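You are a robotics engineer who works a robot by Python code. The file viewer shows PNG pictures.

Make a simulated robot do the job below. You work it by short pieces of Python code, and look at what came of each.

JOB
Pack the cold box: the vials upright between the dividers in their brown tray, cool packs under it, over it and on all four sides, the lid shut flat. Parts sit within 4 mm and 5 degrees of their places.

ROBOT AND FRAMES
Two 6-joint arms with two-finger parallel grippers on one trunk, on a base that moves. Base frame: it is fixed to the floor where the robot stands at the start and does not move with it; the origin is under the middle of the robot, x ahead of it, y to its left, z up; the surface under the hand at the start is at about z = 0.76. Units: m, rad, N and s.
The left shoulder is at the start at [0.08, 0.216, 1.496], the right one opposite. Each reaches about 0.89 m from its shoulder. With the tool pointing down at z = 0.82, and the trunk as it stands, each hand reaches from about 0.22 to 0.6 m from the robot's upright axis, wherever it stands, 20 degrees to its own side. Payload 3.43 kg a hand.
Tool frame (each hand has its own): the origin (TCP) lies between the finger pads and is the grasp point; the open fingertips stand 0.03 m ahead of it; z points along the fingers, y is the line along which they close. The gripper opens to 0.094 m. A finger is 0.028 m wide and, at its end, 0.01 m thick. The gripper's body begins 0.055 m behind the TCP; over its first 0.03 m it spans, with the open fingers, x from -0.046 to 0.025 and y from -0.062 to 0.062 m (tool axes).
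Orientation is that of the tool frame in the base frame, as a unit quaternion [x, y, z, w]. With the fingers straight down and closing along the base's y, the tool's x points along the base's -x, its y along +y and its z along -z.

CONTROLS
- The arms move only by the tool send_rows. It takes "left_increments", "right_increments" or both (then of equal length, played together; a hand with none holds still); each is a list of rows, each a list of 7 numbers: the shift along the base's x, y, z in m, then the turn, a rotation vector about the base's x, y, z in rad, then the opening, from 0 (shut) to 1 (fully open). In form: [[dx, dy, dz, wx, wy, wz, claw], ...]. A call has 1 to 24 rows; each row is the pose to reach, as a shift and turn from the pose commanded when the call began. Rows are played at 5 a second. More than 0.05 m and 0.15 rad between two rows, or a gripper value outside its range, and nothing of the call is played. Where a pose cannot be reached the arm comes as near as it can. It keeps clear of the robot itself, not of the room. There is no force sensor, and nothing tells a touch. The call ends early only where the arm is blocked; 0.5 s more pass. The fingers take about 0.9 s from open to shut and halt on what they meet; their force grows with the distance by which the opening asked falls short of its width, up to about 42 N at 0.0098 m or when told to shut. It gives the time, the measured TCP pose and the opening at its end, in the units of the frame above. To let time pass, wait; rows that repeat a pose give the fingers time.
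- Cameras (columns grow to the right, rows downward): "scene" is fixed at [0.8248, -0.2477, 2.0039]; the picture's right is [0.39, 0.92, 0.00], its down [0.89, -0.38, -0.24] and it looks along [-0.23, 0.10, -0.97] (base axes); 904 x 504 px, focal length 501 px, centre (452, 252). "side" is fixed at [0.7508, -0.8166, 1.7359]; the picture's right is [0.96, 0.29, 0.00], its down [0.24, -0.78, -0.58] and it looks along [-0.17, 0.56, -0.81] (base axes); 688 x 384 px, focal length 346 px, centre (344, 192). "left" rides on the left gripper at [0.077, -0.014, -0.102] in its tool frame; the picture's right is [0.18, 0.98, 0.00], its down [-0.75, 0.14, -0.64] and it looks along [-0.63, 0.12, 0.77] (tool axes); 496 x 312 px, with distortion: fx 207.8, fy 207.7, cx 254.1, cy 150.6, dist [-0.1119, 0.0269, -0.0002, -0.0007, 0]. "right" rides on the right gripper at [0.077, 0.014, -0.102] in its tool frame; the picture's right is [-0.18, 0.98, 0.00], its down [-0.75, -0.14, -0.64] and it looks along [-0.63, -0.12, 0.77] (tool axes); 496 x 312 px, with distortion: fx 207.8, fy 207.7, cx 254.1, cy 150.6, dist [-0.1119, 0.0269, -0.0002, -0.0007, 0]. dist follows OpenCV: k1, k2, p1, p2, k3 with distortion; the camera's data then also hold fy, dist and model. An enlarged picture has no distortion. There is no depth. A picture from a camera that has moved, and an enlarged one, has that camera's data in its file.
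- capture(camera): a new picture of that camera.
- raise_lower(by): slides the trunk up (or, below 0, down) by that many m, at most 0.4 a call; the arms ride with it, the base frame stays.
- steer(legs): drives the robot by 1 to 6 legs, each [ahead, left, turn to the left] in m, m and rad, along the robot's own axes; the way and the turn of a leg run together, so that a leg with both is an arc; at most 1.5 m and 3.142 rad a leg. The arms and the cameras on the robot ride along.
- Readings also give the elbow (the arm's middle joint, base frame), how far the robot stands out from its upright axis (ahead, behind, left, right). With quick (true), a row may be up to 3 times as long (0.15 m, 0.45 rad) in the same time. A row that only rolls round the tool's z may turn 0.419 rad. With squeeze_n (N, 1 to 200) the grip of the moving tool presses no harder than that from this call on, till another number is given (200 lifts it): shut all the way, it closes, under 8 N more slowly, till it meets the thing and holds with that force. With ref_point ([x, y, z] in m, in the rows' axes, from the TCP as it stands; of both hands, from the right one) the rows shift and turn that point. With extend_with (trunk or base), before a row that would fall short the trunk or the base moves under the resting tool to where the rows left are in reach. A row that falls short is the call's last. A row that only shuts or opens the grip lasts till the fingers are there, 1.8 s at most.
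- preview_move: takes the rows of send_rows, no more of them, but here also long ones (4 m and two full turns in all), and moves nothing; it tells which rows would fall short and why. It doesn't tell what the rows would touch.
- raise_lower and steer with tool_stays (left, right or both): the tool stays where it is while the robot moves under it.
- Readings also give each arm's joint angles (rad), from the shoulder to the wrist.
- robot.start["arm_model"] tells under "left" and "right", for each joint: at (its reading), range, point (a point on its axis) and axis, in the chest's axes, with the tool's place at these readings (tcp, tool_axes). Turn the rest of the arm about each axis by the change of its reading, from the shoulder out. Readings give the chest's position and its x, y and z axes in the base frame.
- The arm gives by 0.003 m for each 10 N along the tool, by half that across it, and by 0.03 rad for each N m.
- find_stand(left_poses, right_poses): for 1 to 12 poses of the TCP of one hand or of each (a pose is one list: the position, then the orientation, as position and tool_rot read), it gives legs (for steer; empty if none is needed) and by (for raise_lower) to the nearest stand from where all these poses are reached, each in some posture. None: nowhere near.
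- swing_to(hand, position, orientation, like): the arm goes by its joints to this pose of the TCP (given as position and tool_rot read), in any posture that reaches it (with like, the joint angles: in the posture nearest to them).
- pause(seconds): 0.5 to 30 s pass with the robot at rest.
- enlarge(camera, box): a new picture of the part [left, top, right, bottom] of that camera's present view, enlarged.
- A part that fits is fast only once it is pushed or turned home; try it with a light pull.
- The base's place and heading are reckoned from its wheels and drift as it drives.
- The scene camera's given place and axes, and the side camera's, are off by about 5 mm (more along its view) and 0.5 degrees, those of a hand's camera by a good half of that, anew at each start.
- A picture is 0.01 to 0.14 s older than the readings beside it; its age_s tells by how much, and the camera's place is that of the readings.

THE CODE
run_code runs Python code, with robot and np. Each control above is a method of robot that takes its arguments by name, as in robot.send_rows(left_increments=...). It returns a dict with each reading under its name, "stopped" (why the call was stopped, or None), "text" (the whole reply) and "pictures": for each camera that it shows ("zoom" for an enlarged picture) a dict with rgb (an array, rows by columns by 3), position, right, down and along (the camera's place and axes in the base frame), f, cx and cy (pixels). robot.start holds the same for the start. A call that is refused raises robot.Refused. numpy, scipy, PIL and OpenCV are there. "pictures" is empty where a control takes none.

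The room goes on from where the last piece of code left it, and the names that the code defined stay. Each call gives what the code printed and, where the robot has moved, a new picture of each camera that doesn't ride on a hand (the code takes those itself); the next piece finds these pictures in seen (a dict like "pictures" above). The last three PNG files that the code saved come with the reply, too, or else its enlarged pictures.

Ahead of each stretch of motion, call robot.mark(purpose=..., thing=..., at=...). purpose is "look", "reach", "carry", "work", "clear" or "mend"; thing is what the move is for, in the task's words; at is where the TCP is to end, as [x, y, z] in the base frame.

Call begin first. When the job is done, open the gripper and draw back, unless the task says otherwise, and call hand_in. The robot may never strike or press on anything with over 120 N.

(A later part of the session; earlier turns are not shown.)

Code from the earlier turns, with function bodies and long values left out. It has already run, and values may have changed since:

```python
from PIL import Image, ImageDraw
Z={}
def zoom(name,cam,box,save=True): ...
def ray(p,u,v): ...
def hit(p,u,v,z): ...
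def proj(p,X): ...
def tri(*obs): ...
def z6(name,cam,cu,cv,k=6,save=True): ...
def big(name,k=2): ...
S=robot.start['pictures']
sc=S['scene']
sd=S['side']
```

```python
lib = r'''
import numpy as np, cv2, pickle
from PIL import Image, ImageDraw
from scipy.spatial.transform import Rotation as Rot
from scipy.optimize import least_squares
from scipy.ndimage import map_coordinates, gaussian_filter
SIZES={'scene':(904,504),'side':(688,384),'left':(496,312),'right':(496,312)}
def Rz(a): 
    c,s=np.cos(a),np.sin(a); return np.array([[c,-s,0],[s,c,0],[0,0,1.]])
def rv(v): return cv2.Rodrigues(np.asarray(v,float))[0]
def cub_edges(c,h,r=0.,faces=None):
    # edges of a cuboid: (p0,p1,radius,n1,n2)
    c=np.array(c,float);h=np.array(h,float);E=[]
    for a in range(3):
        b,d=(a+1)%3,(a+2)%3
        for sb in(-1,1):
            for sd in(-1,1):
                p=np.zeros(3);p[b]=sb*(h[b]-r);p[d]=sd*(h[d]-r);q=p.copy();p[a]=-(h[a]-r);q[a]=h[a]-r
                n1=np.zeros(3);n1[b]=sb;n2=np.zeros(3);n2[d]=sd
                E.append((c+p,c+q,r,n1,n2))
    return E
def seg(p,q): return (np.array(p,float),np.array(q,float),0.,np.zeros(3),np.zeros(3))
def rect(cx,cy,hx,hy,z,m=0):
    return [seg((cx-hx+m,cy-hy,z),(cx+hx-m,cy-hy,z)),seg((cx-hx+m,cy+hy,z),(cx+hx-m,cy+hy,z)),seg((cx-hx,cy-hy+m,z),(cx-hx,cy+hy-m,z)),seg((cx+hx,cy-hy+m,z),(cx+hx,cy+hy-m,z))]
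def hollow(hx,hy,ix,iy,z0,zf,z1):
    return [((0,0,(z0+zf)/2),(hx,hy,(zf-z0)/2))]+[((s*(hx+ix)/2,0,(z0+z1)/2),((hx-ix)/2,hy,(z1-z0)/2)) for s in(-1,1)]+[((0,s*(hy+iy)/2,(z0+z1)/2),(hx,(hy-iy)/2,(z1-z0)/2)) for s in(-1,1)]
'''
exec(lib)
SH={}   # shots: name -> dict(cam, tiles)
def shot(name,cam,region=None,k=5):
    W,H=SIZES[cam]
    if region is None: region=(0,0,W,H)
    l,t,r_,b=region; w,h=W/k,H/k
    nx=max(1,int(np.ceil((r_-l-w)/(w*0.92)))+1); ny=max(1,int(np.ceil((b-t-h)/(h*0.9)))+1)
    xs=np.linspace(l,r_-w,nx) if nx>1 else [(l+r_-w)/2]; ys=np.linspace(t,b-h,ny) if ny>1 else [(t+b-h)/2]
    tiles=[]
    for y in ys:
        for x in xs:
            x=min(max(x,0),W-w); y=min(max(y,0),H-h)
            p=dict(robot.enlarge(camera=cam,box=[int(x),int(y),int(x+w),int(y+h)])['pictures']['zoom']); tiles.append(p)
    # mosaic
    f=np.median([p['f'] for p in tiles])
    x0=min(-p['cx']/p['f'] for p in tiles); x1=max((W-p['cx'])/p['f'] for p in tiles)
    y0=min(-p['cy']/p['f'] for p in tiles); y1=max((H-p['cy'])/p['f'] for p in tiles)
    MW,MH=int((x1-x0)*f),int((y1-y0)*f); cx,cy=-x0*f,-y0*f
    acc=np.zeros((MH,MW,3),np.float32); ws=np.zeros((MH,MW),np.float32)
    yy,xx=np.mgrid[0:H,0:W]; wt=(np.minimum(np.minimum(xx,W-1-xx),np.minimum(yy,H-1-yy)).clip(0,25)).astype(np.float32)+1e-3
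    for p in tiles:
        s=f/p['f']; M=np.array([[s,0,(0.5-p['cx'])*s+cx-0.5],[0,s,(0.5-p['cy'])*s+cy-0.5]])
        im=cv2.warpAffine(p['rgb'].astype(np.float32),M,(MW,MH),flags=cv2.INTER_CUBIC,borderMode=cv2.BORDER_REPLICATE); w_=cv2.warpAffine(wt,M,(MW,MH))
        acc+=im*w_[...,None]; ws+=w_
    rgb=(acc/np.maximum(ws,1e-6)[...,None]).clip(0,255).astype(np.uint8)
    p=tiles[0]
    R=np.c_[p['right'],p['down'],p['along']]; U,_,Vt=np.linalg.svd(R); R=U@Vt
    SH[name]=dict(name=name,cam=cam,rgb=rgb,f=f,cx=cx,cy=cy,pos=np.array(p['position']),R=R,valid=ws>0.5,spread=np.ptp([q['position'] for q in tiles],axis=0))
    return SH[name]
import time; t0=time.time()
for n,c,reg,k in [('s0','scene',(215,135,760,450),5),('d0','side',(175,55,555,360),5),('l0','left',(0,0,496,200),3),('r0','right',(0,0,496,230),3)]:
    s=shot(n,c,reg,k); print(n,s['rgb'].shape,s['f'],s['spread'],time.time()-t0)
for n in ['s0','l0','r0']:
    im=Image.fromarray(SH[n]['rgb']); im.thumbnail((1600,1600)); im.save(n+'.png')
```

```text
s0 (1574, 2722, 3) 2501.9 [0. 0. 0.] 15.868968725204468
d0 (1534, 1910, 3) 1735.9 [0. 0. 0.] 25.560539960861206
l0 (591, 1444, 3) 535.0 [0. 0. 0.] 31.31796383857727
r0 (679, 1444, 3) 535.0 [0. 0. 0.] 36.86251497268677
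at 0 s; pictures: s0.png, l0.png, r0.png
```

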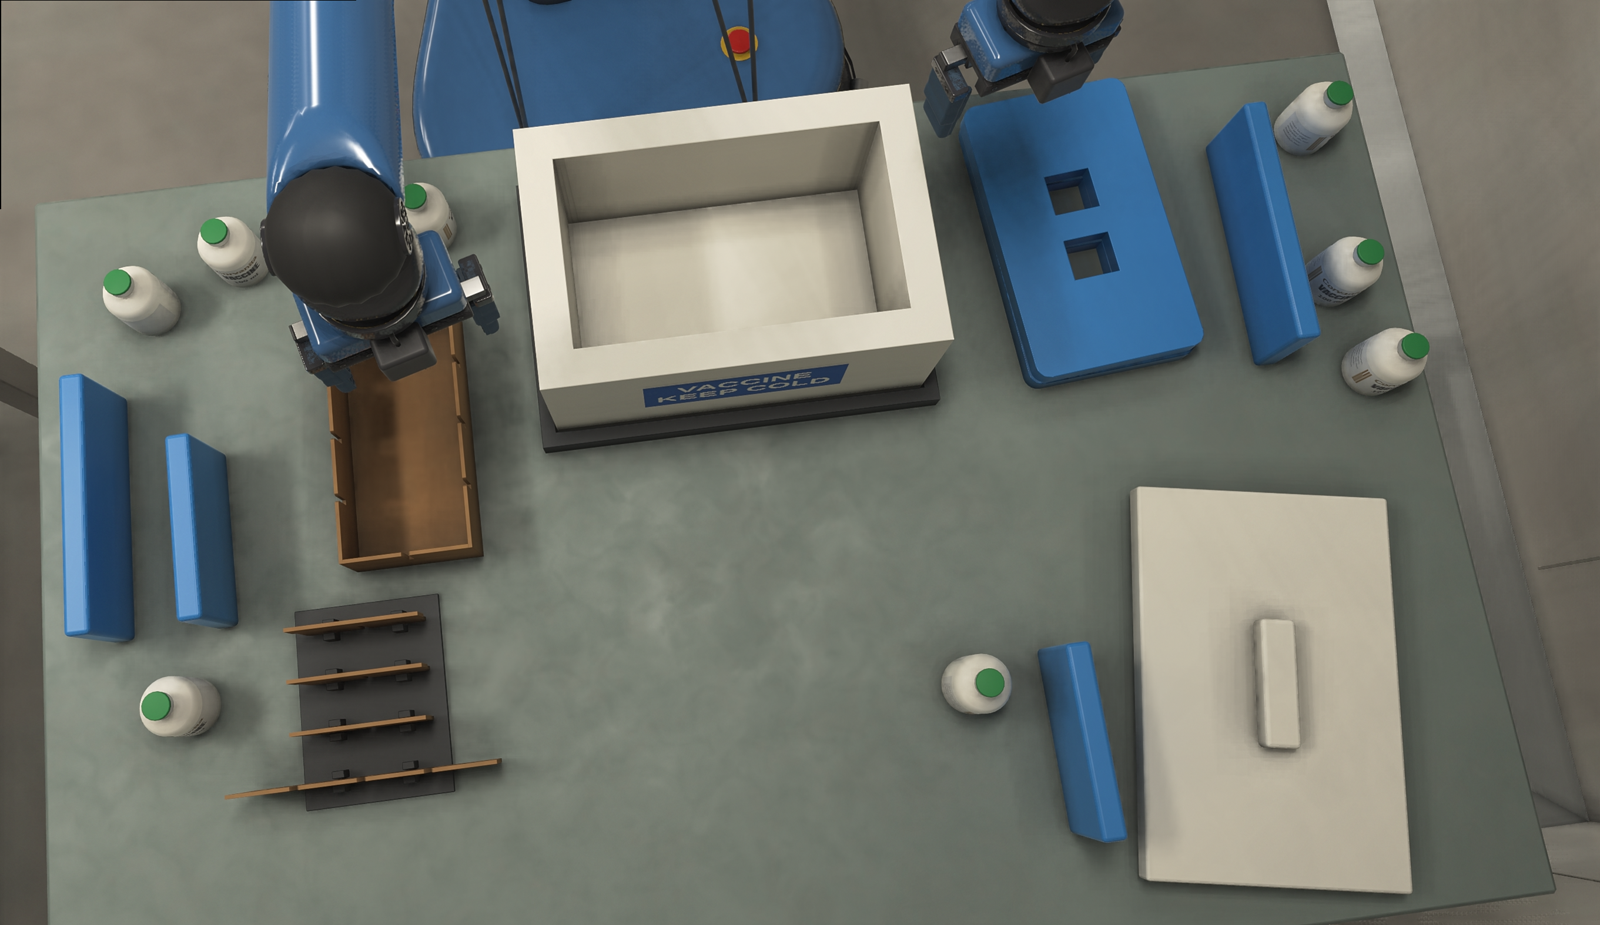

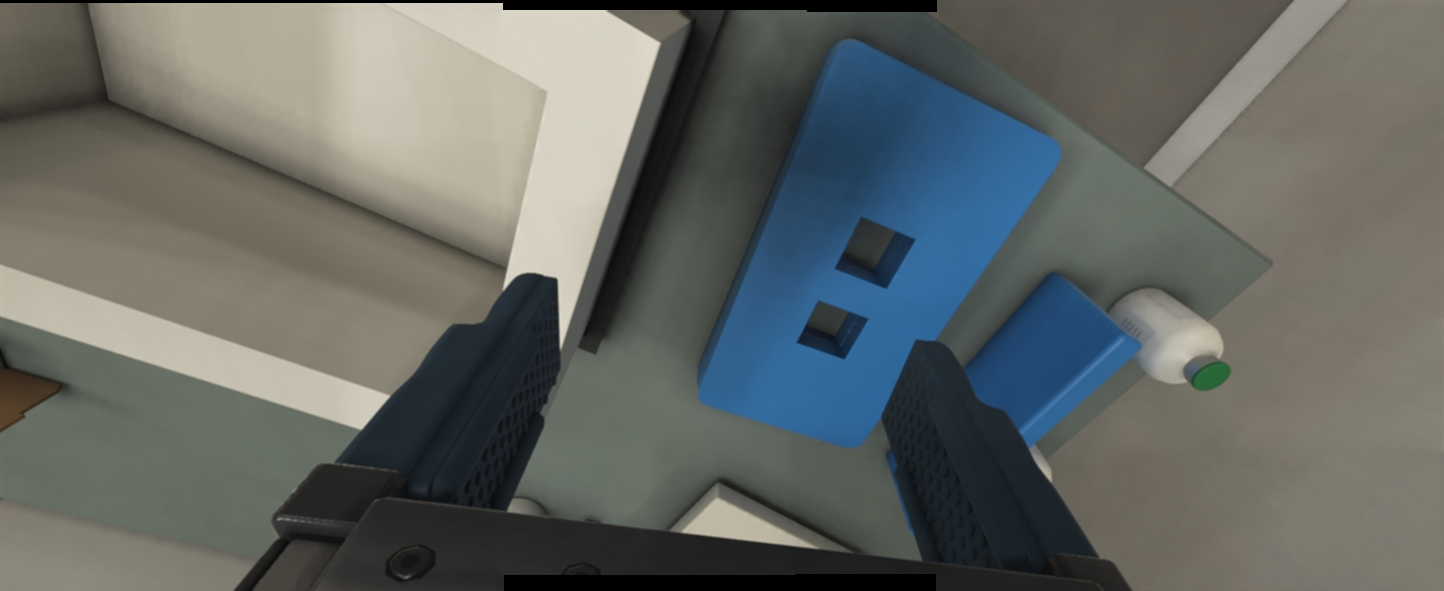

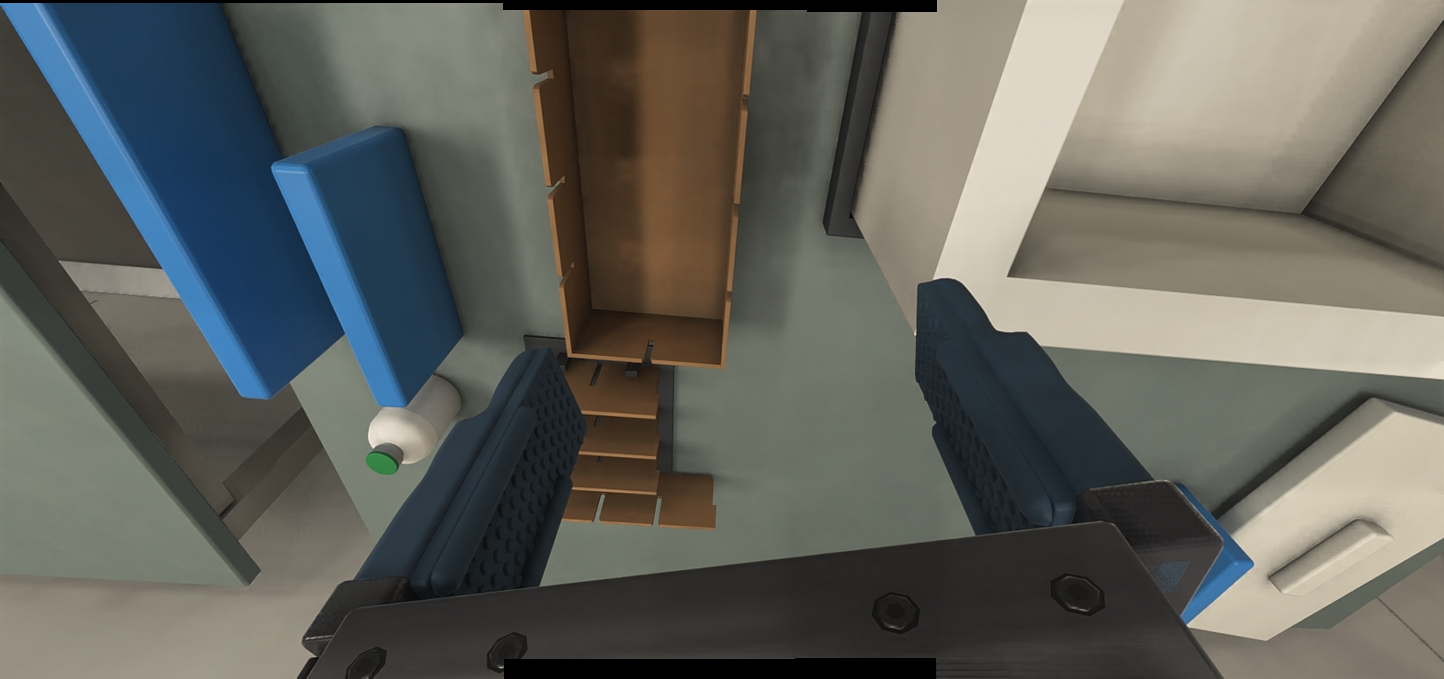

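```python
lib2=r'''
def campose(s,P):
    c=s['cam']; d=np.array([P.get(f'{c}.{i}',0.) for i in range(6)]); e=np.array([P.get(f"{s['name']}.{i}",0.) for i in range(6)])
    pos=s['pos']+s['R']@(d[:3]+e[:3]); R=s['R']@rv(d[3:])@rv(e[3:])
    b=s.get('stand')
    if b is not None and c in('left','right'):
        A=Rz(P.get(b+'.a',0.)); o=np.array(STAND[b]); o=np.r_[o[:2],0]; t=np.array([P.get(b+'.x',0.),P.get(b+'.y',0.),0])
        pos=A@(pos-o)+o+t; R=A@R
    return pos,R
def pj(s,X,P=None,pose=None):
    pos,R=pose if pose is not None else campose(s,PP if P is None else P); Y=(np.atleast_2d(X)-pos)@R
    return np.c_[Y[:,0]/Y[:,2]*s['f']+s['cx'],Y[:,1]/Y[:,2]*s['f']+s['cy']]
def ry(s,u,v,P=None):
    pos,R=campose(s,PP if P is None else P); d=R@np.array([(u-s['cx'])/s['f'],(v-s['cy'])/s['f'],1]); return pos,d/np.linalg.norm(d)
def ht(s,u,v,z,P=None):
    o,d=ry(s,u,v,P); return o+d*(z-o[2])/d[2]
def tr(*obs,P=None):
    A=np.zeros((3,3)); b=np.zeros(3); R=[]
    for s,u,v in obs:
        o,d=ry(SH[s] if isinstance(s,str) else s,u,v,P); M=np.eye(3)-np.outer(d,d); A+=M; b+=M@o; R.append((o,M))
    X=np.linalg.solve(A,b)
    return X,[round(float(np.linalg.norm(M@(X-o))*1000),1) for o,M in R]
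def asshot(p,name,cam):
    R=np.c_[p['right'],p['down'],p['along']]; U,_,Vt=np.linalg.svd(R)
    return dict(name=name,cam=cam,rgb=p['rgb'],f=p['f'],cx=p['cx'],cy=p['cy'],pos=np.array(p['position']),R=U@Vt)
'''
exec(lib2); PP={}; STAND={}
ZS={k:asshot(v,{'scene':'s0','side':'d0','left':'l0','right':'r0'}[v['cam']],v['cam']) for k,v in Z.items()}
k=2722/1600
def s0(u,v): return (SH['s0'],u*k,v*k)
def zz(n,u,v): return (ZS[n],u,v)
def l0(u,v): return (SH['l0'],u,v)
def r0(u,v): return (SH['r0'],u,v)
pts={
'onl':[zz('a',666,29.5),zz('b',347,17),l0(659,43)],
'ofl':[zz('a',720.5,343),zz('b',494.5,82)],
'ofr':[zz('a',213,405),zz('b',348.5,260)],
'onr':[zz('a',179.5,85),zz('b',187,176)],
'inl':[zz('a',629.5,75),zz('b',353,38),l0(547,92)],
'ifl':[zz('a',667.5,304),zz('b',462,85.5)],
'ifr':[zz('a',254,354.5),zz('b',340,229),r0(1008,277)],
'fnl':[zz('a',602,159),zz('b',353,128)],
'tfr':[zz('s_tray',331,485),zz('d_tray',435,320),r0(567,357)],
'tfl':[zz('s_tray',599,450),zz('d_tray',535,182),r0(725,368)],
'rc1':[zz('s_rack',311,74),zz('d_rack',164,185),r0(525,336)],
'rc3':[zz('s_rack',637,440),zz('d_rack',509,163)],
'rc4':[zz('s_rack',335,479),zz('d_rack',406,344)],
'longl':[zz('s_rack',723,378),zz('d_rack',531,39),r0(716,527)],
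'v4':[zz('s_rack',27,265),zz('d_rack',169,344),r0(383,462)],
'v6':[s0(1340,92),zz('d_lhand',498.5,251),l0(1211,376)],
'v7':[s0(1371,251),zz('d_lhand',616,301)],
'h1':[s0(1045,177),l0(862,217)],'h2':[s0(1088,168),l0(915,240)],'h3':[s0(1100,206),l0(890,289)],'h4':[s0(1056,215),l0(835,268)],
'h5':[s0(1064,241),l0(818,300)],'h6':[s0(1108,232),l0(868,318)],'h7':[s0(1120,270),l0(845,360)],'h8':[s0(1075,279),l0(797,342)],
'lidc':[s0(1138,488),r0(1378,399),l0(719,485)],
'tabl':[s0(1343,53),l0(1272,263)],
}
cams=['scene','side','left','right']
sig={'scene':[.005,.005,.01]+[.008]*3,'side':[.005,.005,.01]+[.008]*3,'left':[.003,.003,.004]+[.005]*3,'right':[.003,.003,.004]+[.005]*3}
names=[f'{c}.{i}' for c in cams for i in range(6)]; sg=np.array(sum([sig[c] for c in cams],[]))
X0=np.array([tr(*o)[0] for o in pts.values()])
def res(x):
    P=dict(zip(names,x[:24])); X=x[24:].reshape(-1,3); r=[x[:24]/sg]
    for Xi,o in zip(X,pts.values()):
        for s,u,v in o: r.append((pj(s,Xi,P)[0]-[u,v])/1.5)
    return np.concatenate(r)
so=least_squares(res,np.r_[np.zeros(24),X0.ravel()],loss='soft_l1',x_scale=0.003)
PP=dict(zip(names,so.x[:24])); print(so.x[:24].reshape(4,6))
for n,o in pts.items(): print(n,*tr(*o))
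```

```text
[[ 0.0019 -0.0004 -0.0021  0.0012  0.0077  0.0036]
 [ 0.0002 -0.0037 -0.0006  0.0025 -0.0023 -0.0016]
 [-0.0005  0.0004 -0.0002 -0.0019  0.0008 -0.0003]
 [-0.0011 -0.0009  0.0016  0.0022 -0.0007  0.0003]]
onl [0.4536 0.1026 0.9436] [0.3, 0.4, 0.2]
ofl [0.6522 0.0455 0.9419] [0.4, 0.4]
ofr [ 0.5677 -0.253   0.9454] [0.3, 0.3]
onr [ 0.3675 -0.1956  0.9435] [0.5, 0.5]
inl [0.4726 0.0681 0.9436] [0.2, 0.2, 0.3]
ifl [0.6179 0.0256 0.9448] [0.2, 0.2]
ifr [ 0.5481 -0.2185  0.9463] [0.3, 0.2, 0.1]
fnl [0.4719 0.0684 0.7892] [0.1, 0.1]
tfr [ 0.6086 -0.452   0.8364] [1.0, 0.4, 1.2]
tfl [ 0.6373 -0.3513  0.834 ] [0.2, 0.0, 0.2]
rc1 [ 0.6194 -0.5112  0.7674] [0.3, 0.3, 0.3]
rc3 [ 0.8044 -0.4407  0.7669] [0.2, 0.2]
rc4 [ 0.7714 -0.5549  0.7674] [0.0, 0.0]
longl [ 0.7979 -0.3926  0.8325] [0.3, 0.4, 0.6]
v4 [ 0.6582 -0.6126  0.8541] [0.2, 0.1, 0.1]
v6 [0.5713 0.4681 0.8495] [0.3, 0.6, 0.4]
v7 [0.7054 0.4213 0.8496] [0.3, 0.3]
h1 [0.5293 0.2206 0.8015] [0.1, 0.1]
h2 [0.5366 0.2589 0.8016] [0.1, 0.1]
h3 [0.5716 0.2546 0.7998] [1.1, 1.1]
h4 [0.5642 0.214  0.8009] [0.0, 0.0]
h5 [0.5882 0.2093 0.8014] [0.2, 0.2]
h6 [0.5956 0.2487 0.7998] [0.2, 0.2]
h7 [0.6306 0.2421 0.8019] [0.3, 0.3]
h8 [0.6226 0.2029 0.8017] [0.3, 0.3]
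lidc [0.8032 0.1758 0.7776] [1.3, 0.2, 1.4]
tabl [0.5169 0.5492 0.7531] [0.1, 0.1]
at 0 s; pictures: none, as the robot has not moved
```

```python
lib3=r'''
def G(P,n,keys): return [P[f'{n}.{k}'] for k in keys.split()]
def pose2(P,n,z=None):
    R=Rz(P[n+'.a'])
    if n+'.rx' in P: R=R@rv([P[n+'.rx'],P[n+'.ry'],0])
    return R,np.array([P[n+'.x'],P[n+'.y'],P.get(n+'.z',P['zt'])])
def m_box(P,n):
    hx,hy,ix,iy,H,F=G(P,'B','hx hy ix iy H F'); R,t=pose2(P,n)
    E=rect(0,0,hx,hy,H)+rect(0,0,ix,iy,H)+rect(0,0,ix,iy,F)+[seg((a*hx,b*hy,0.03),(a*hx,b*hy,H)) for a in(-1,1) for b in(-1,1)]
    return R,t,E,hollow(hx,hy,ix,iy,0,F,H)
def m_tray(P,n):  # long axis x
    hx,hy,w,H,sp,sw,sd=G(P,'T','hx hy w H sp sw sd'); R,t=pose2(P,n); E=[]
    xs=[-hx,-sp,0,sp,hx]
    for s in(-1,1):
        for yy in(hy,hy-w):
            for i in range(4): E.append(seg((xs[i]+.005,s*yy,H),(xs[i+1]-.005,s*yy,H)))
        for xx in(hx,hx-w):
            E+= [seg((s*xx,-hy+.004,H),(s*xx,-.005,H)),seg((s*xx,.005,H),(s*xx,hy-.004,H))]
    E+=rect(0,0,hx,hy,0)+[seg((a*hx,b*hy,0),(a*hx,b*hy,H)) for a in(-1,1) for b in(-1,1)]
    return R,t,E,hollow(hx,hy,hx-w,hy-w,0,0.003,H)
def m_pack(kind):
    def f(P,n):  # long axis x
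        hx=P[kind+'.hx']; hy,H,r=G(P,'SP','hy H r'); R,t=pose2(P,n)
        return R,t,cub_edges((0,0,H/2),(hx,hy,H/2),r),[((0,0,H/2),(hx-.001,hy-.001,H/2-.001))]
    return f
def m_flat(P,n):  # long axis x ; z = underside
    hx,hy,H,r,b,l,w=G(P,'F','hx hy H r b l w'); R,t=pose2(P,n)
    if n+'.k' in P: t=t+[0,0,P[n+'.k']*H]
    E=[]
    for e in cub_edges((0,0,H/2),(hx,hy,H/2),r)[:8]:
        d=e[1]-e[0]; d/=np.linalg.norm(d); E.append((e[0]+d*.012,e[1]-d*.012)+e[2:])
    E+=rect(b+l/2,0,l/2,w/2,H)+rect(-b-l/2,0,l/2,w/2,H)
    return R,t,E,[((0,0,H/2),(hx-.001,hy-.001,H/2-.001))]
def m_lid(P,n):  # long axis x
    hx,hy,z0,z1,r,gx,gy,gz,gr=G(P,'LD','hx hy z0 z1 r gx gy gz gr'); R,t=pose2(P,n)
    E=cub_edges((0,0,(z0+z1)/2),(hx,hy,(z1-z0)/2),r)+[e for e in cub_edges((0,0,(z1+gz)/2),(gx,gy,(gz-z1)/2),gr) if max(e[0][2],e[1][2])>(z1+gz)/2]
    return R,t,E,[((0,0,(z0+z1)/2),(hx-.001,hy-.001,(z1-z0)/2-.001)),((0,0,(z1+gz)/2),(gx-.001,gy-.001,(gz-z1)/2-.001))]
def m_vial(P,n):
    r,H=G(P,'V','r H'); R,t=np.eye(3),np.array([P[n+'.x'],P[n+'.y'],P.get(n+'.z',P['zt'])]); a=np.linspace(0,2*np.pi,25); r=r*1.006
    E=[seg((r*np.cos(a[i]),r*np.sin(a[i]),H),(r*np.cos(a[i+1]),r*np.sin(a[i+1]),H)) for i in range(24)]
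    return R,t,E,[((0,0,.035),(.018,.018,.035))]
def m_div(kind):
    def f(P,n): # long axis x ; z = underside
        hx=P[kind+'.hx']; hy,H=G(P,'D','hy H'); R,t=pose2(P,n); E=[]
        if n+'.z' not in P: t=t+[0,0,P['D.z0']]
        xs=[-hx,hx] if kind=='DS' else [-hx-.004,-P['T.sp'],0,P['T.sp'],hx+.004]
        m=0.001 if kind=='DS' else .005
        for s in(-1,1):
            for i in range(len(xs)-1): E.append(seg((xs[i]+m,s*hy,H),(xs[i+1]-m,s*hy,H)))
            E.append(seg((s*hx,-hy,H),(s*hx,hy,H)))
            for q in(-1,1): E.append(seg((s*hx,q*hy,H-.018),(s*hx,q*hy,H)))
        return R,t,E,[((0,0,H/2),(hx,hy,H/2))]
    return f
def m_table(P,n):
    hx,hy=G(P,n,'hx hy'); R,t=pose2(P,n); return R,t,rect(0,0,hx,hy,0),[]
def m_rack(P,n):
    hx,hy,H=G(P,n,'hx hy H'); R,t=pose2(P,n); return R,t,rect(0,0,hx,hy,H),[]
def world(P,n):
    R,t,E,S=MOD[n](P,n)
    A=np.array([e[0] for e in E])@R.T+t; B=np.array([e[1] for e in E])@R.T+t
    return A,B,np.array([e[2] for e in E]),np.array([e[3] for e in E])@R.T,np.array([e[4] for e in E])@R.T,R,t,S
def edgepts(Wd,idx,tt,cpos):
    A,B,r,n1,n2=Wd[:5]; X=A[idx]+(B[idx]-A[idx])*tt[:,None]; D=B[idx]-A[idx]; D=D/np.linalg.norm(D,axis=1)[:,None]; ok=np.ones(len(idx),bool)
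    rr=r[idx]
    if np.any(rr!=0):
        n=np.cross(D,X-cpos); n/=np.linalg.norm(n,axis=1)[:,None]; a=np.sum(n*n1[idx],1); b=np.sum(n*n2[idx],1); sg=np.sign(a+b); ok=(rr==0)|(a*b>=0)
        X=X+n*(sg*rr)[:,None]
    return X,D,ok
def hidden(X,cpos,solids):
    h=np.zeros(len(X),bool)
    for R,t,S in solids:
        o=(cpos-t)@R; Y=(X-t)@R; d=Y-o; d[np.abs(d)<1e-9]=1e-9
        for c,hh in S:
            c=np.array(c);hh=np.array(hh)-0.0003; t0=(c-hh-o)/d; t1=(c+hh-o)/d
            tn=np.minimum(t0,t1).max(1); tf=np.maximum(t0,t1).min(1); h|=(tn<tf)&(tn<1)&(tf>0)
    return h
def samples(s,P,objs,allobjs=None,step=.004):
    pose=campose(s,P); out={}; Ws={n:world(P,n) for n in set(objs)|set(allobjs or [])}; sol=[w[5:8] for w in Ws.values()]
    H,W=s['rgb'].shape[:2]
    for n in objs:
        Wd=Ws[n]; L=np.linalg.norm(Wd[1]-Wd[0],axis=1); idx=[];tt=[]
        for i,l in enumerate(L):
            k=int(np.clip(l/step,1,40)); idx+=[i]*k; tt+=list((np.arange(k)+.5)/k)
        idx=np.array(idx);tt=np.array(tt); X,D,ok=edgepts(Wd,idx,tt,pose[0]); ok&=~hidden(X,pose[0],sol)
        ok&=((X-pose[0])@pose[1][:,2])>0.02
        U=pj(s,X,pose=pose); T=pj(s,X+D*1e-4,pose=pose)-U; T/=np.linalg.norm(T,axis=1)[:,None]+1e-12
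        ok&=(U[:,0]>6)&(U[:,0]<W-6)&(U[:,1]>6)&(U[:,1]<H-6)
        if 'mask' in s: ok&=~s['mask'][U[:,1].clip(0,H-1).astype(int),U[:,0].clip(0,W-1).astype(int)]
        if ok.any(): out[n]=(idx[ok],tt[ok],U[ok],T[ok],((X-pose[0])@pose[1][:,2])[ok]/s['f'])
    return out
def measure(s,P,objs,rad_mm,allobjs=None,thr=2.5):
    if 'g' not in s: s['g']=gaussian_filter(s['rgb'].astype(np.float32),(0.7,0.7,0))
    out={}
    for n,(idx,tt,U,T,mpp) in samples(s,P,objs,allobjs).items():
        N=np.c_[-T[:,1],T[:,0]]; rad=np.maximum(rad_mm*1e-3/mpp,2.0); Rm=int(np.ceil(rad.max()))+1; o=np.arange(-Rm,Rm+.01,.5); al=np.array([-2,0,2.])
        Q=U[:,None,None,:]+o[None,:,None,None]*N[:,None,None,:]+al[None,None,:,None]*T[:,None,None,:]-0.5
        V=np.stack([map_coordinates(s['g'][...,c],[Q[...,1],Q[...,0]],order=1,mode='nearest') for c in range(3)],-1).mean(2)
        g=np.linalg.norm(V[:,2:]-V[:,:-2],axis=-1); oo=o[1:-1]
        loc=np.zeros_like(g,bool); loc[:,1:-1]=(g[:,1:-1]>=g[:,:-2])&(g[:,1:-1]>g[:,2:])
        sc_=np.sqrt(g)*loc*(np.abs(oo)[None]<=rad[:,None])*np.exp(-.5*(oo[None]/(rad[:,None]*.8))**2)*(g>thr)
        j=sc_.argmax(1).clip(1,g.shape[1]-2); ii=np.arange(len(j)); ok=sc_.max(1)>0
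        a,b,c=g[ii,j-1],g[ii,j],g[ii,j+1]; off=oo[j]+.5*np.clip((a-c)/(2*(a-2*b+c)-1e-9),-1,1)
        if ok.any(): out[n]=(idx[ok],tt[ok],(U+N*off[:,None])[ok],N[ok],mpp[ok])
    return out
def fit(P,jobs,free,rads=(3,2,1.2),prior={},verbose=True,sig_px=1.0):
    # jobs: list of (shotname, objs, allobjs)
    P=dict(P); P0=dict(P)
    for rad in rads:
        M=[(SH[sn],measure(SH[sn],P,objs,rad,al)) for sn,objs,al in jobs]
        used={n for s,m in M for n in m}
        def res(x,split=False):
            Q=dict(P); Q.update(zip(free,x)); Ws={n:world(Q,n) for n in used}; r=[]; tag=[]
            for s,m in M:
                pose=campose(s,Q)
                for n,(idx,tt,U,N,mpp) in m.items():
                    X,_,_=edgepts(Ws[n],idx,tt,pose[0]); e=np.sum((pj(s,X,pose=pose)-U)*N,1); r.append(e/sig_px); tag.append((s['name'],n,mpp))
            if split: return r,tag
            return np.concatenate(r)
        x=np.array([P[k] for k in free]); mu=np.array([prior[k][0] if k in prior else P0[k] for k in free]); sg=np.array([prior[k][1] if k in prior else 0.02 for k in free])
        r0=res(x); J=np.empty((len(r0),len(x)))
        for i in range(len(x)):
            y=x.copy(); y[i]+=1e-5; J[:,i]=(res(y)-r0)/1e-5
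        dx=np.zeros(len(x))
        for it in range(15):
            r=r0+J@dx; c=max(0.7,rad*0.6); w=1/(1+(r/c)**2)/6.
            A=J.T@(J*w[:,None])+np.diag(1/sg**2); dx=np.linalg.solve(A,-J.T@(w*r0)-(x-mu)/sg**2)
        P.update(zip(free,x+dx))
    sdv=dict(zip(free,np.sqrt(np.diag(np.linalg.inv(A)))))
    if verbose:
        r,tag=res(x+dx,True); print(' '.join(f"{a}/{b}:{len(e)}:{np.median(np.abs(e*m))*1000*sig_px:.2f}" for e,(a,b,m) in zip(r,tag)))
    return P,sdv
def overlay(sn,P,objs,fn,box=None,allobjs=None,maxw=1500,pts=None):
    s=SH[sn]; im=Image.fromarray(s['rgb']); sm=samples(s,P,objs,allobjs,step=.003) if objs else {}
    if box is None: box=(0,0,im.size[0],im.size[1])
    elif isinstance(box,str):
        U=sm[box][2]; box=(U[:,0].min()-50,U[:,1].min()-50,U[:,0].max()+50,U[:,1].max()+50)
    box=[int(b) for b in box]; im=im.crop(box); k=min(maxw/im.size[0],1100/im.size[1],3); im=im.resize((int(im.size[0]*k),int(im.size[1]*k)),Image.BICUBIC); d=ImageDraw.Draw(im)
    for n,v in sm.items():
        for u,w in (v[2]-box[:2])*k: d.ellipse([u-1,w-1,u+1,w+1],fill=(255,0,0))
    if pts is not None:
        for u,w in (pj(s,np.array(pts),P)-box[:2])*k: d.ellipse([u-2,w-2,u+2,w+2],fill=(255,255,0))
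    im.save(fn); return box,k
def setp(n,**kw): PP.update({f'{n}.{k}':v for k,v in kw.items()})
def show(P,pre,sdv=None):
    for n in pre.split(): print(n,{k.split('.',1)[-1]:(round(float(v),4) if sdv is None or k not in sdv else f'{v:.4f}~{sdv[k]*1000:.1f}') for k,v in P.items() if k.startswith(n+'.') or k==n})
'''
exec(lib3)
def s0h(u,v,z): return ht(SH['s0'],u*k,v*k,z)
PP['zt']=0.761
def mid(a,b): 
    d=b-a; return dict(x=(a[0]+b[0])/2,y=(a[1]+b[1])/2,a=np.arctan2(d[1],d[0])),np.linalg.norm(d[:2])
MOD={'box':m_box,'tray':m_tray,'pl1':m_pack('PL'),'pl2':m_pack('PL'),'ps1':m_pack('PS'),'ps2':m_pack('PS'),'f1':m_flat,'f2':m_flat,'lid':m_lid,'table':m_table,'rack':m_rack,'dl':m_div('DL')}
setp('B',hx=.1037,hy=.155,ix=.0755,iy=.127,H=.183,F=.028); setp('box',x=.510,y=-.0752,a=-.279)
setp('T',hx=.104,hy=.0523,w=.003,H=.074,sp=.051,sw=.004,sd=.025)
c=np.array([.623,-.4016])-.104*np.array([np.cos(-.279),np.sin(-.279)]); setp('tray',x=c[0],y=c[1],a=-.279)
setp('SP',hy=.01,H=.105,r=.003)
for n,p,q in [('pl1',(71,375),(76,636)),('ps1',(177,435),(189,620)),('pl2',(1256,103),(1310,338)),('ps2',(1078,643),(1117,841))]:
    m,L=mid(s0h(*p,.865),s0h(*q,.865)); setp(n,**m); print(n,m,L)
setp('PL',hx=.102); setp('PS',hx=.073)
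setp('F',hx=.124,hy=.073,H=.02,r=.002,b=.012,l=.036,w=.04); setp('f1',x=.580,y=.2314,a=-.175,k=1); setp('f2',x=.581,y=.2314,a=-.175,k=0)
m,L=mid((s0h(1138,487,.785)+s0h(1386,499,.785))/2,(s0h(1147,880,.785)+s0h(1411,893,.785))/2); setp('lid',**m); print(m,L)
setp('LD',hx=.155,hy=.1037,z0=.004,z1=.028,r=.002,gx=.05,gy=.013,gz=.05,gr=.003)
setp('V',r=.0105,H=.091)
for i,(u,v) in enumerate([(117,282),(213,231),(413,195),(156,706),(990,683),(1340,92),(1371,251),(1415,346)]):
    X=s0h(u,v,.852); setp(f'v{i+1}',x=X[0],y=X[1]); MOD[f'v{i+1}']=m_vial; print(i+1,X)
setp('D',hy=.0015,H=.068,z0=.005); setp('DS',hx=.052); setp('DL',hx=.104)
for n,p,q in [('d1',(288,112),(561,77)),('d2',(294,217),(570,183)),('d3',(300,325),(579,289)),('dl',(168,453),(723,378))]:
    m,L=mid(ht(ZS['s_rack'],*p,.834),ht(ZS['s_rack'],*q,.834)); setp(n,**m); print(n,m,L)
    if n!='dl': MOD[n]=m_div('DS')
setp('rack',x=.712,y=-.476,a=-.279,hx=.079,hy=.0595,H=.005)
A=s0h(37,205,.761);B=s0h(1343,53,.761);C=s0h(1554,889,.761); print(A,B,C,np.linalg.norm(B-A),np.linalg.norm(C-B))
setp('table',x=(A[0]+C[0])/2,y=(A[1]+C[1])/2,a=-.279,hx=np.linalg.norm(C-B)/2,hy=np.linalg.norm(B-A)/2)
ALL=list(MOD)
overlay('s0',PP,ALL,'o1.png'); overlay('d0',PP,ALL,'o2.png');overlay('r0',PP,ALL,'o3.png')
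```

```text
pl1 {'x': np.float64(0.48821508147477366), 'y': np.float64(-0.61992808426688), 'a': np.float64(-0.28433701014919976)} 0.2051018667191302
ps1 {'x': np.float64(0.5390652522975633), 'y': np.float64(-0.5477243265093996), 'a': np.float64(-0.25737897085396083)} 0.14487943762208763
pl2 {'x': np.float64(0.6537555541405702), 'y': np.float64(0.3594942417114413), 'a': np.float64(-0.28700638125881417)} 0.20471841904674182
ps2 {'x': np.float64(0.9626963522425407), 'y': np.float64(0.030370583586088795), 'a': np.float64(-0.2703381562864242)} 0.14483816461389074
{'x': np.float64(0.9881113720298731), 'y': np.float64(0.19927127647275472), 'a': np.float64(-0.45838966582769325)} 0.31127503516158045
1 [ 0.3248 -0.5373  0.852 ]
2 [ 0.314  -0.4514  0.852 ]
3 [ 0.3493 -0.289   0.852 ]
4 [ 0.6581 -0.6133  0.852 ]
5 [ 0.8938 -0.0226  0.852 ]
6 [0.5717 0.4663 0.852 ]
7 [0.7059 0.4199 0.852 ]
8 [0.7907 0.4124 0.852 ]
d1 {'x': np.float64(0.6547977873131056), 'y': np.float64(-0.45939471710732405), 'a': np.float64(1.2911236384672795)} 0.10471562945620434
d2 {'x': np.float64(0.6931371690794708), 'y': np.float64(-0.4703183172556813), 'a': np.float64(1.2849283598238714)} 0.10494227533309397
d3 {'x': np.float64(0.7313534793127703), 'y': np.float64(-0.48124172182155184), 'a': np.float64(1.2893354537457045)} 0.10522604036730779
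dl {'x': np.float64(0.769287801401816), 'y': np.float64(-0.4924206708095356), 'a': np.float64(1.293896765458151)} 0.20762502965235755
[ 0.1888 -0.6038  0.761 ] [0.5188 0.5442 0.761 ] [1.2228 0.3398 0.761 ] 1.1945105794120499 0.7331131629598209
at 0 s; pictures: o1.png, o2.png, o3.png
```

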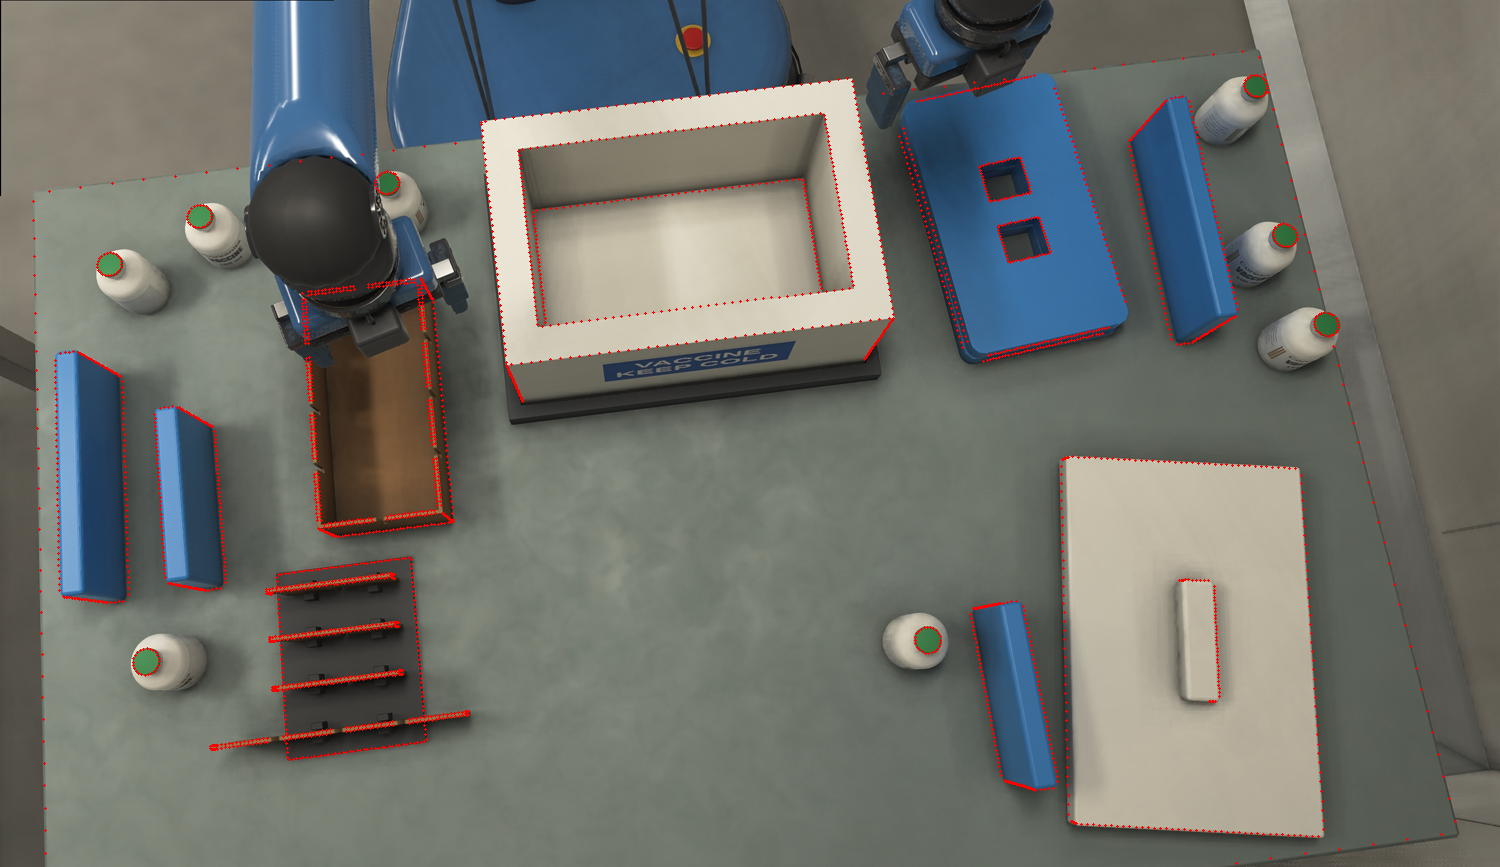

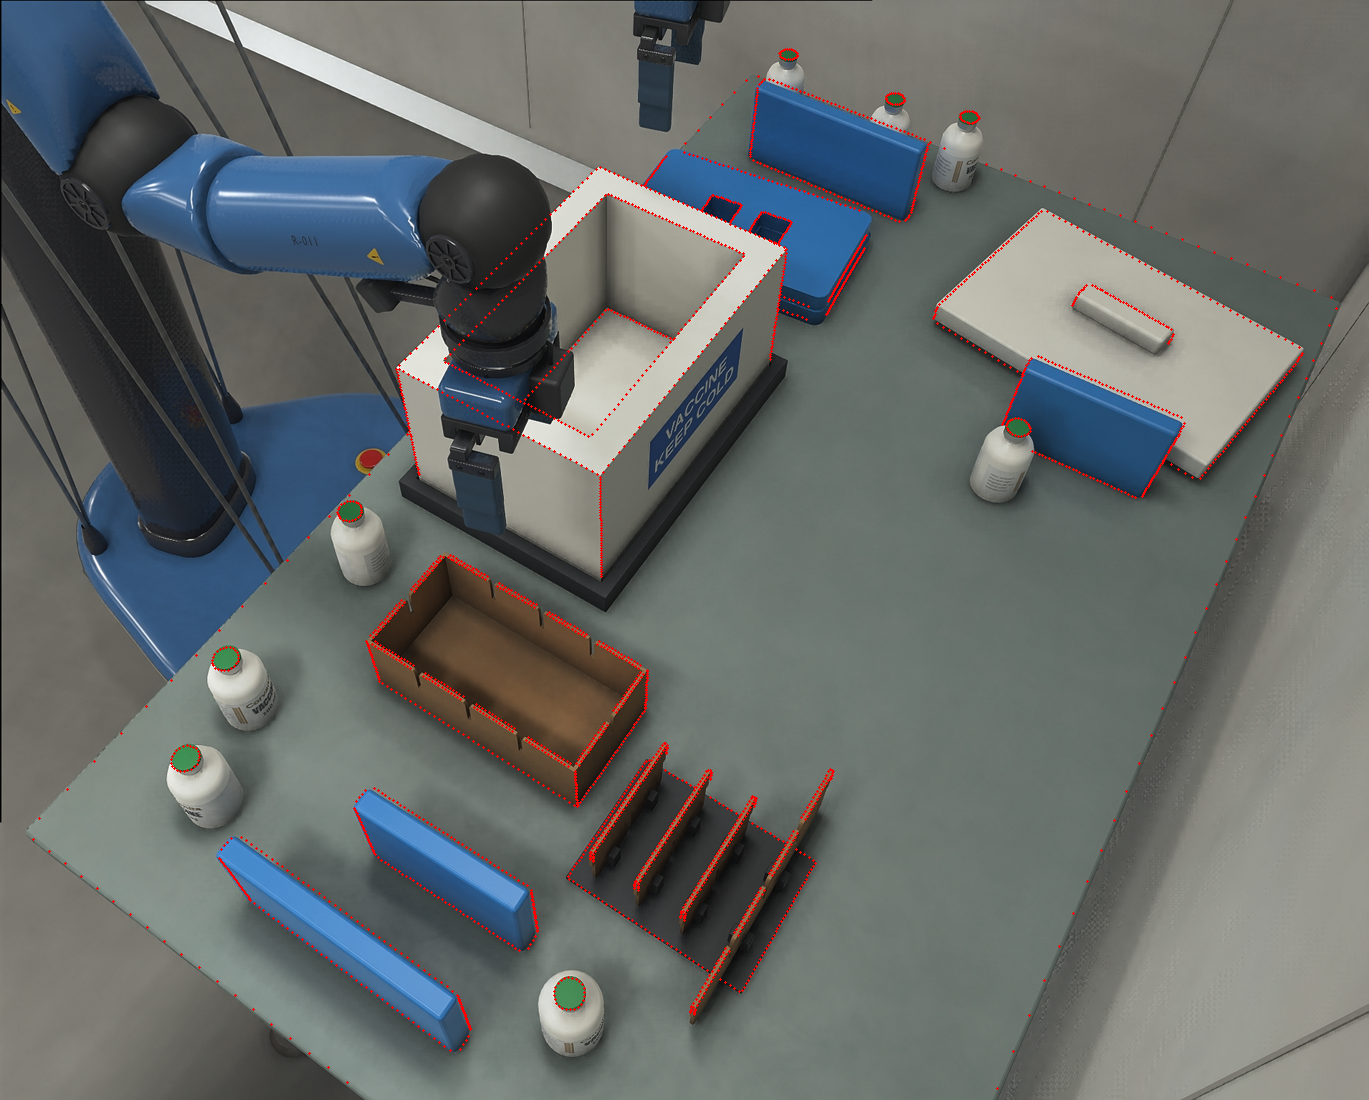

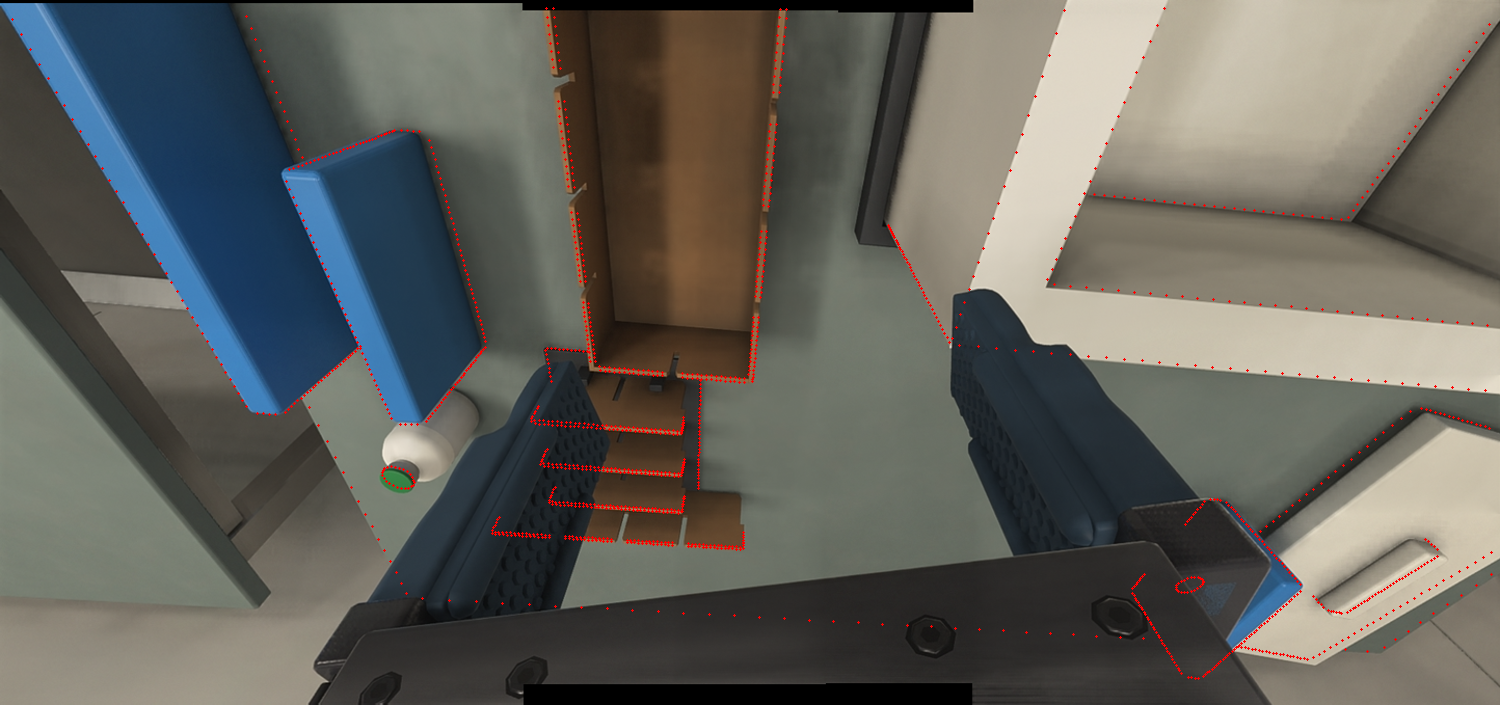

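```python
def tcp(st,h): return np.array(st[h+'_position']),Rot.from_quat(st[h+'_tool_rot']).as_matrix()
def occ(st):
    out=[]
    for h in('left','right'):
        t,R=tcp(st,h); w=st[h+'_gripper_width']/2
        S=[((0,s*(w+.0055),0.0),(.016,.007,.032)) for s in(-1,1)]+[((0,s*(w+.009),-.028),(.017,.011,.032)) for s in(-1,1)]
        S+=[((0,0,-.085),(.025,.058,.032)),((-.032,0,-.085),(.016,.022,.032)),((0,0,-.15),(.038,.038,.04)),((0,0,-.205),(.055,.055,.05))]
        out.append((R,t,S))
        e=np.array(st[h+'_elbow']); wv=t+R@[0,0,-.205]; d=wv-e; L=np.linalg.norm(d); d/=L; y=np.cross([0,0,1],d); y/=np.linalg.norm(y)
        out.append((np.c_[d,y,np.cross(d,y)],(e+wv)/2,[((0,0,0),(L/2,.05,.05))]))
    return out
lib3=lib3.replace("sol=[w[5:8] for w in Ws.values()]","sol=[w[5:8] for w in Ws.values()]+s.get('occ',[])")
exec(lib3)
ST=robot.start
for n in SH:
    SH[n]['occ']=occ(ST); SH[n]['mask']=cv2.dilate((~SH[n]['valid']).astype(np.uint8),np.ones((13,13)))>0
camk=names; prior={k_:(0,s_) for k_,s_ in zip(names,sg)}
shapek=['zt']+[k_ for k_ in PP if k_.split('.')[0] in('B','T','SP','PL','PS','F','LD','V','D','DS','DL') and k_ not in('T.sp','T.sw','T.sd','D.z0')]
posek=[k_ for k_ in PP if k_.split('.')[0] in MOD and not k_.endswith('.k')]
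for k_ in ['SP.r','F.r','LD.r','LD.gr']: prior[k_]=(PP[k_],.001)
t0=time.time()
P1,sdv=fit(PP,[(n,ALL,ALL) for n in ['s0','d0','l0','r0']],camk+shapek+posek,rads=(4,3,2,1.5,1.0,1.0),prior=prior)
print(time.time()-t0)
show(P1,'zt scene side left right B T SP PL PS F LD V D DS DL '+' '.join(ALL),sdv)
overlay('s0',P1,ALL,'o1.png',box=(1550,80,2500,720)); overlay('d0',P1,ALL,'o2.png',box=(250,700,1250,1500));overlay('r0',P1,ALL,'o3.png')
```

```text
s0/box:481:0.04 s0/tray:250:0.04 s0/pl1:130:0.03 s0/pl2:130:0.08 s0/ps1:118:0.06 s0/ps2:118:0.10 s0/f1:189:0.12 s0/f2:69:0.03 s0/lid:202:0.07 s0/table:90:0.10 s0/rack:134:0.04 s0/dl:102:0.05 s0/v1:24:0.20 s0/v2:10:0.19 s0/v4:24:0.13 s0/v5:24:0.15 s0/v6:23:0.20 s0/v7:24:0.16 s0/v8:24:0.18 s0/d1:65:0.01 s0/d2:65:0.02 s0/d3:67:0.02 d0/box:326:0.10 d0/tray:357:0.03 d0/pl1:130:0.17 d0/pl2:130:0.12 d0/ps1:118:0.08 d0/ps2:107:0.16 d0/f1:141:0.18 d0/f2:36:0.17 d0/lid:159:0.16 d0/table:105:0.36 d0/rack:127:0.05 d0/dl:99:0.05 d0/v1:24:0.20 d0/v2:24:0.21 d0/v3:24:0.22 d0/v4:24:0.16 d0/v5:24:0.30 d0/v6:24:0.45 d0/v7:24:0.38 d0/v8:24:0.46 d0/d1:64:0.03 d0/d2:64:0.02 d0/d3:65:0.02 l0/box:169:0.06 l0/pl2:52:0.20 l0/f1:190:0.15 l0/f2:52:0.05 l0/lid:26:0.36 l0/table:21:0.42 l0/dl:2:0.05 l0/v6:24:0.42 r0/box:170:0.05 r0/tray:183:0.03 r0/pl1:77:0.08 r0/ps1:118:0.11 r0/lid:72:0.10 r0/table:16:1.03 r0/rack:34:0.07 r0/dl:55:0.09 r0/v4:22:0.43 r0/d1:29:0.06 r0/d2:33:0.06 r0/d3:37:0.07
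6.664311647415161
zt {'zt': '0.7628~3.1'}
scene {'0': '0.0037~1.9', '1': '-0.0015~2.1', '2': '-0.0037~4.7', '3': '0.0004~0.8', '4': '0.0063~0.8', '5': '0.0010~2.2'}
side {'0': '-0.0006~2.3', '1': '-0.0030~2.3', '2': '-0.0030~4.7', '3': '0.0032~0.6', '4': '-0.0014~1.4', '5': '-0.0049~1.9'}
left {'0': '-0.0017~2.2', '1': '0.0013~2.0', '2': '-0.0013~2.3', '3': '-0.0002~1.4', '4': '0.0014~1.7', '5': '0.0034~1.9'}
right {'0': '-0.0005~1.9', '1': '-0.0021~1.9', '2': '0.0031~2.2', '3': '0.0005~1.0', '4': '-0.0011~1.6', '5': '0.0007~1.8'}
B {'hx': '0.1040~0.5', 'hy': '0.1554~0.7', 'ix': '0.0759~0.4', 'iy': '0.1274~0.6', 'H': '0.1820~1.0', 'F': '0.0283~0.5'}
T {'hx': '0.1044~0.5', 'hy': '0.0529~0.3', 'w': '0.0030~0.1', 'H': '0.0704~0.5', 'sp': 0.051, 'sw': 0.004, 'sd': 0.025}
SP {'hy': '0.0096~0.1', 'H': '0.1006~0.7', 'r': '0.0038~0.5'}
PL {'hx': '0.1033~0.5'}
PS {'hx': '0.0734~0.4'}
F {'hx': '0.1255~0.6', 'hy': '0.0741~0.4', 'H': '0.0203~0.3', 'r': '0.0011~0.7', 'b': '0.0120~0.2', 'l': '0.0360~0.4', 'w': '0.0398~0.4'}
LD {'hx': '0.1550~0.8', 'hy': '0.1018~0.6', 'z0': '-0.0006~0.8', 'z1': '0.0344~0.7', 'r': '0.0019~0.9', 'gx': '0.0506~0.5', 'gy': '0.0168~0.5', 'gz': '0.0435~0.9', 'gr': '0.0030~1.0'}
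V {'r': '0.0112~0.1', 'H': '0.0897~0.6'}
D {'hy': '0.0015~0.1', 'H': '0.0655~0.5', 'z0': 0.005}
DS {'hx': '0.0526~0.3'}
DL {'hx': '0.1042~0.7'}
box {'x': '0.5101~1.8', 'y': '-0.0755~1.7', 'a': '-0.2775~2.4'}
tray {'x': '0.5234~1.9', 'y': '-0.3733~2.0', 'a': '-0.2770~2.5'}
pl1 {'x': '0.4878~2.1', 'y': '-0.6218~2.8', 'a': '-0.2784~2.6'}
pl2 {'x': '0.6514~2.3', 'y': '0.3623~3.0', 'a': '-0.2769~3.1'}
ps1 {'x': '0.5389~2.0', 'y': '-0.5493~2.6', 'a': '-0.2526~3.0'}
ps2 {'x': '0.9631~2.9', 'y': '0.0321~2.1', 'a': '-0.2716~3.9'}
f1 {'x': '0.5795~2.1', 'y': '0.2302~2.5', 'a': '-0.1808~2.9', 'k': 1.0}
f2 {'x': '0.5785~2.1', 'y': '0.2308~2.5', 'a': '-0.1983~3.3', 'k': 0.0}
lid {'x': '0.9873~3.0', 'y': '0.1985~2.6', 'a': '-0.4526~2.6'}
table {'x': '0.7067~2.1', 'y': '-0.1321~1.8', 'a': '-0.2775~2.3', 'hx': '0.3669~1.8', 'hy': '0.5983~2.9'}
rack {'x': '0.7130~2.1', 'y': '-0.4762~2.3', 'a': '-0.2770~3.0', 'hx': '0.0801~0.4', 'hy': '0.0602~0.3', 'H': '0.0029~0.5'}
dl {'x': '0.7707~2.3', 'y': '-0.4925~2.5', 'a': '1.2936~2.6'}
v1 {'x': '0.3262~2.2', 'y': '-0.5381~2.6'}
v2 {'x': '0.3154~2.2', 'y': '-0.4516~2.3'}
v3 {'x': '0.3511~2.1', 'y': '-0.2900~2.0'}
v4 {'x': '0.6597~2.1', 'y': '-0.6135~2.8'}
v5 {'x': '0.8938~2.6', 'y': '-0.0216~2.0'}
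v6 {'x': '0.5711~2.4', 'y': '0.4661~3.5'}
v7 {'x': '0.7051~2.5', 'y': '0.4198~3.3'}
v8 {'x': '0.7896~2.7', 'y': '0.4137~3.3'}
d1 {'x': '0.6554~2.0', 'y': '-0.4598~2.3', 'a': '1.2933~4.0'}
d2 {'x': '0.6938~2.1', 'y': '-0.4707~2.3', 'a': '1.2932~3.9'}
d3 {'x': '0.7322~2.2', 'y': '-0.4817~2.4', 'a': '1.2932~3.7'}
at 0 s; pictures: o1.png, o2.png, o3.png
```

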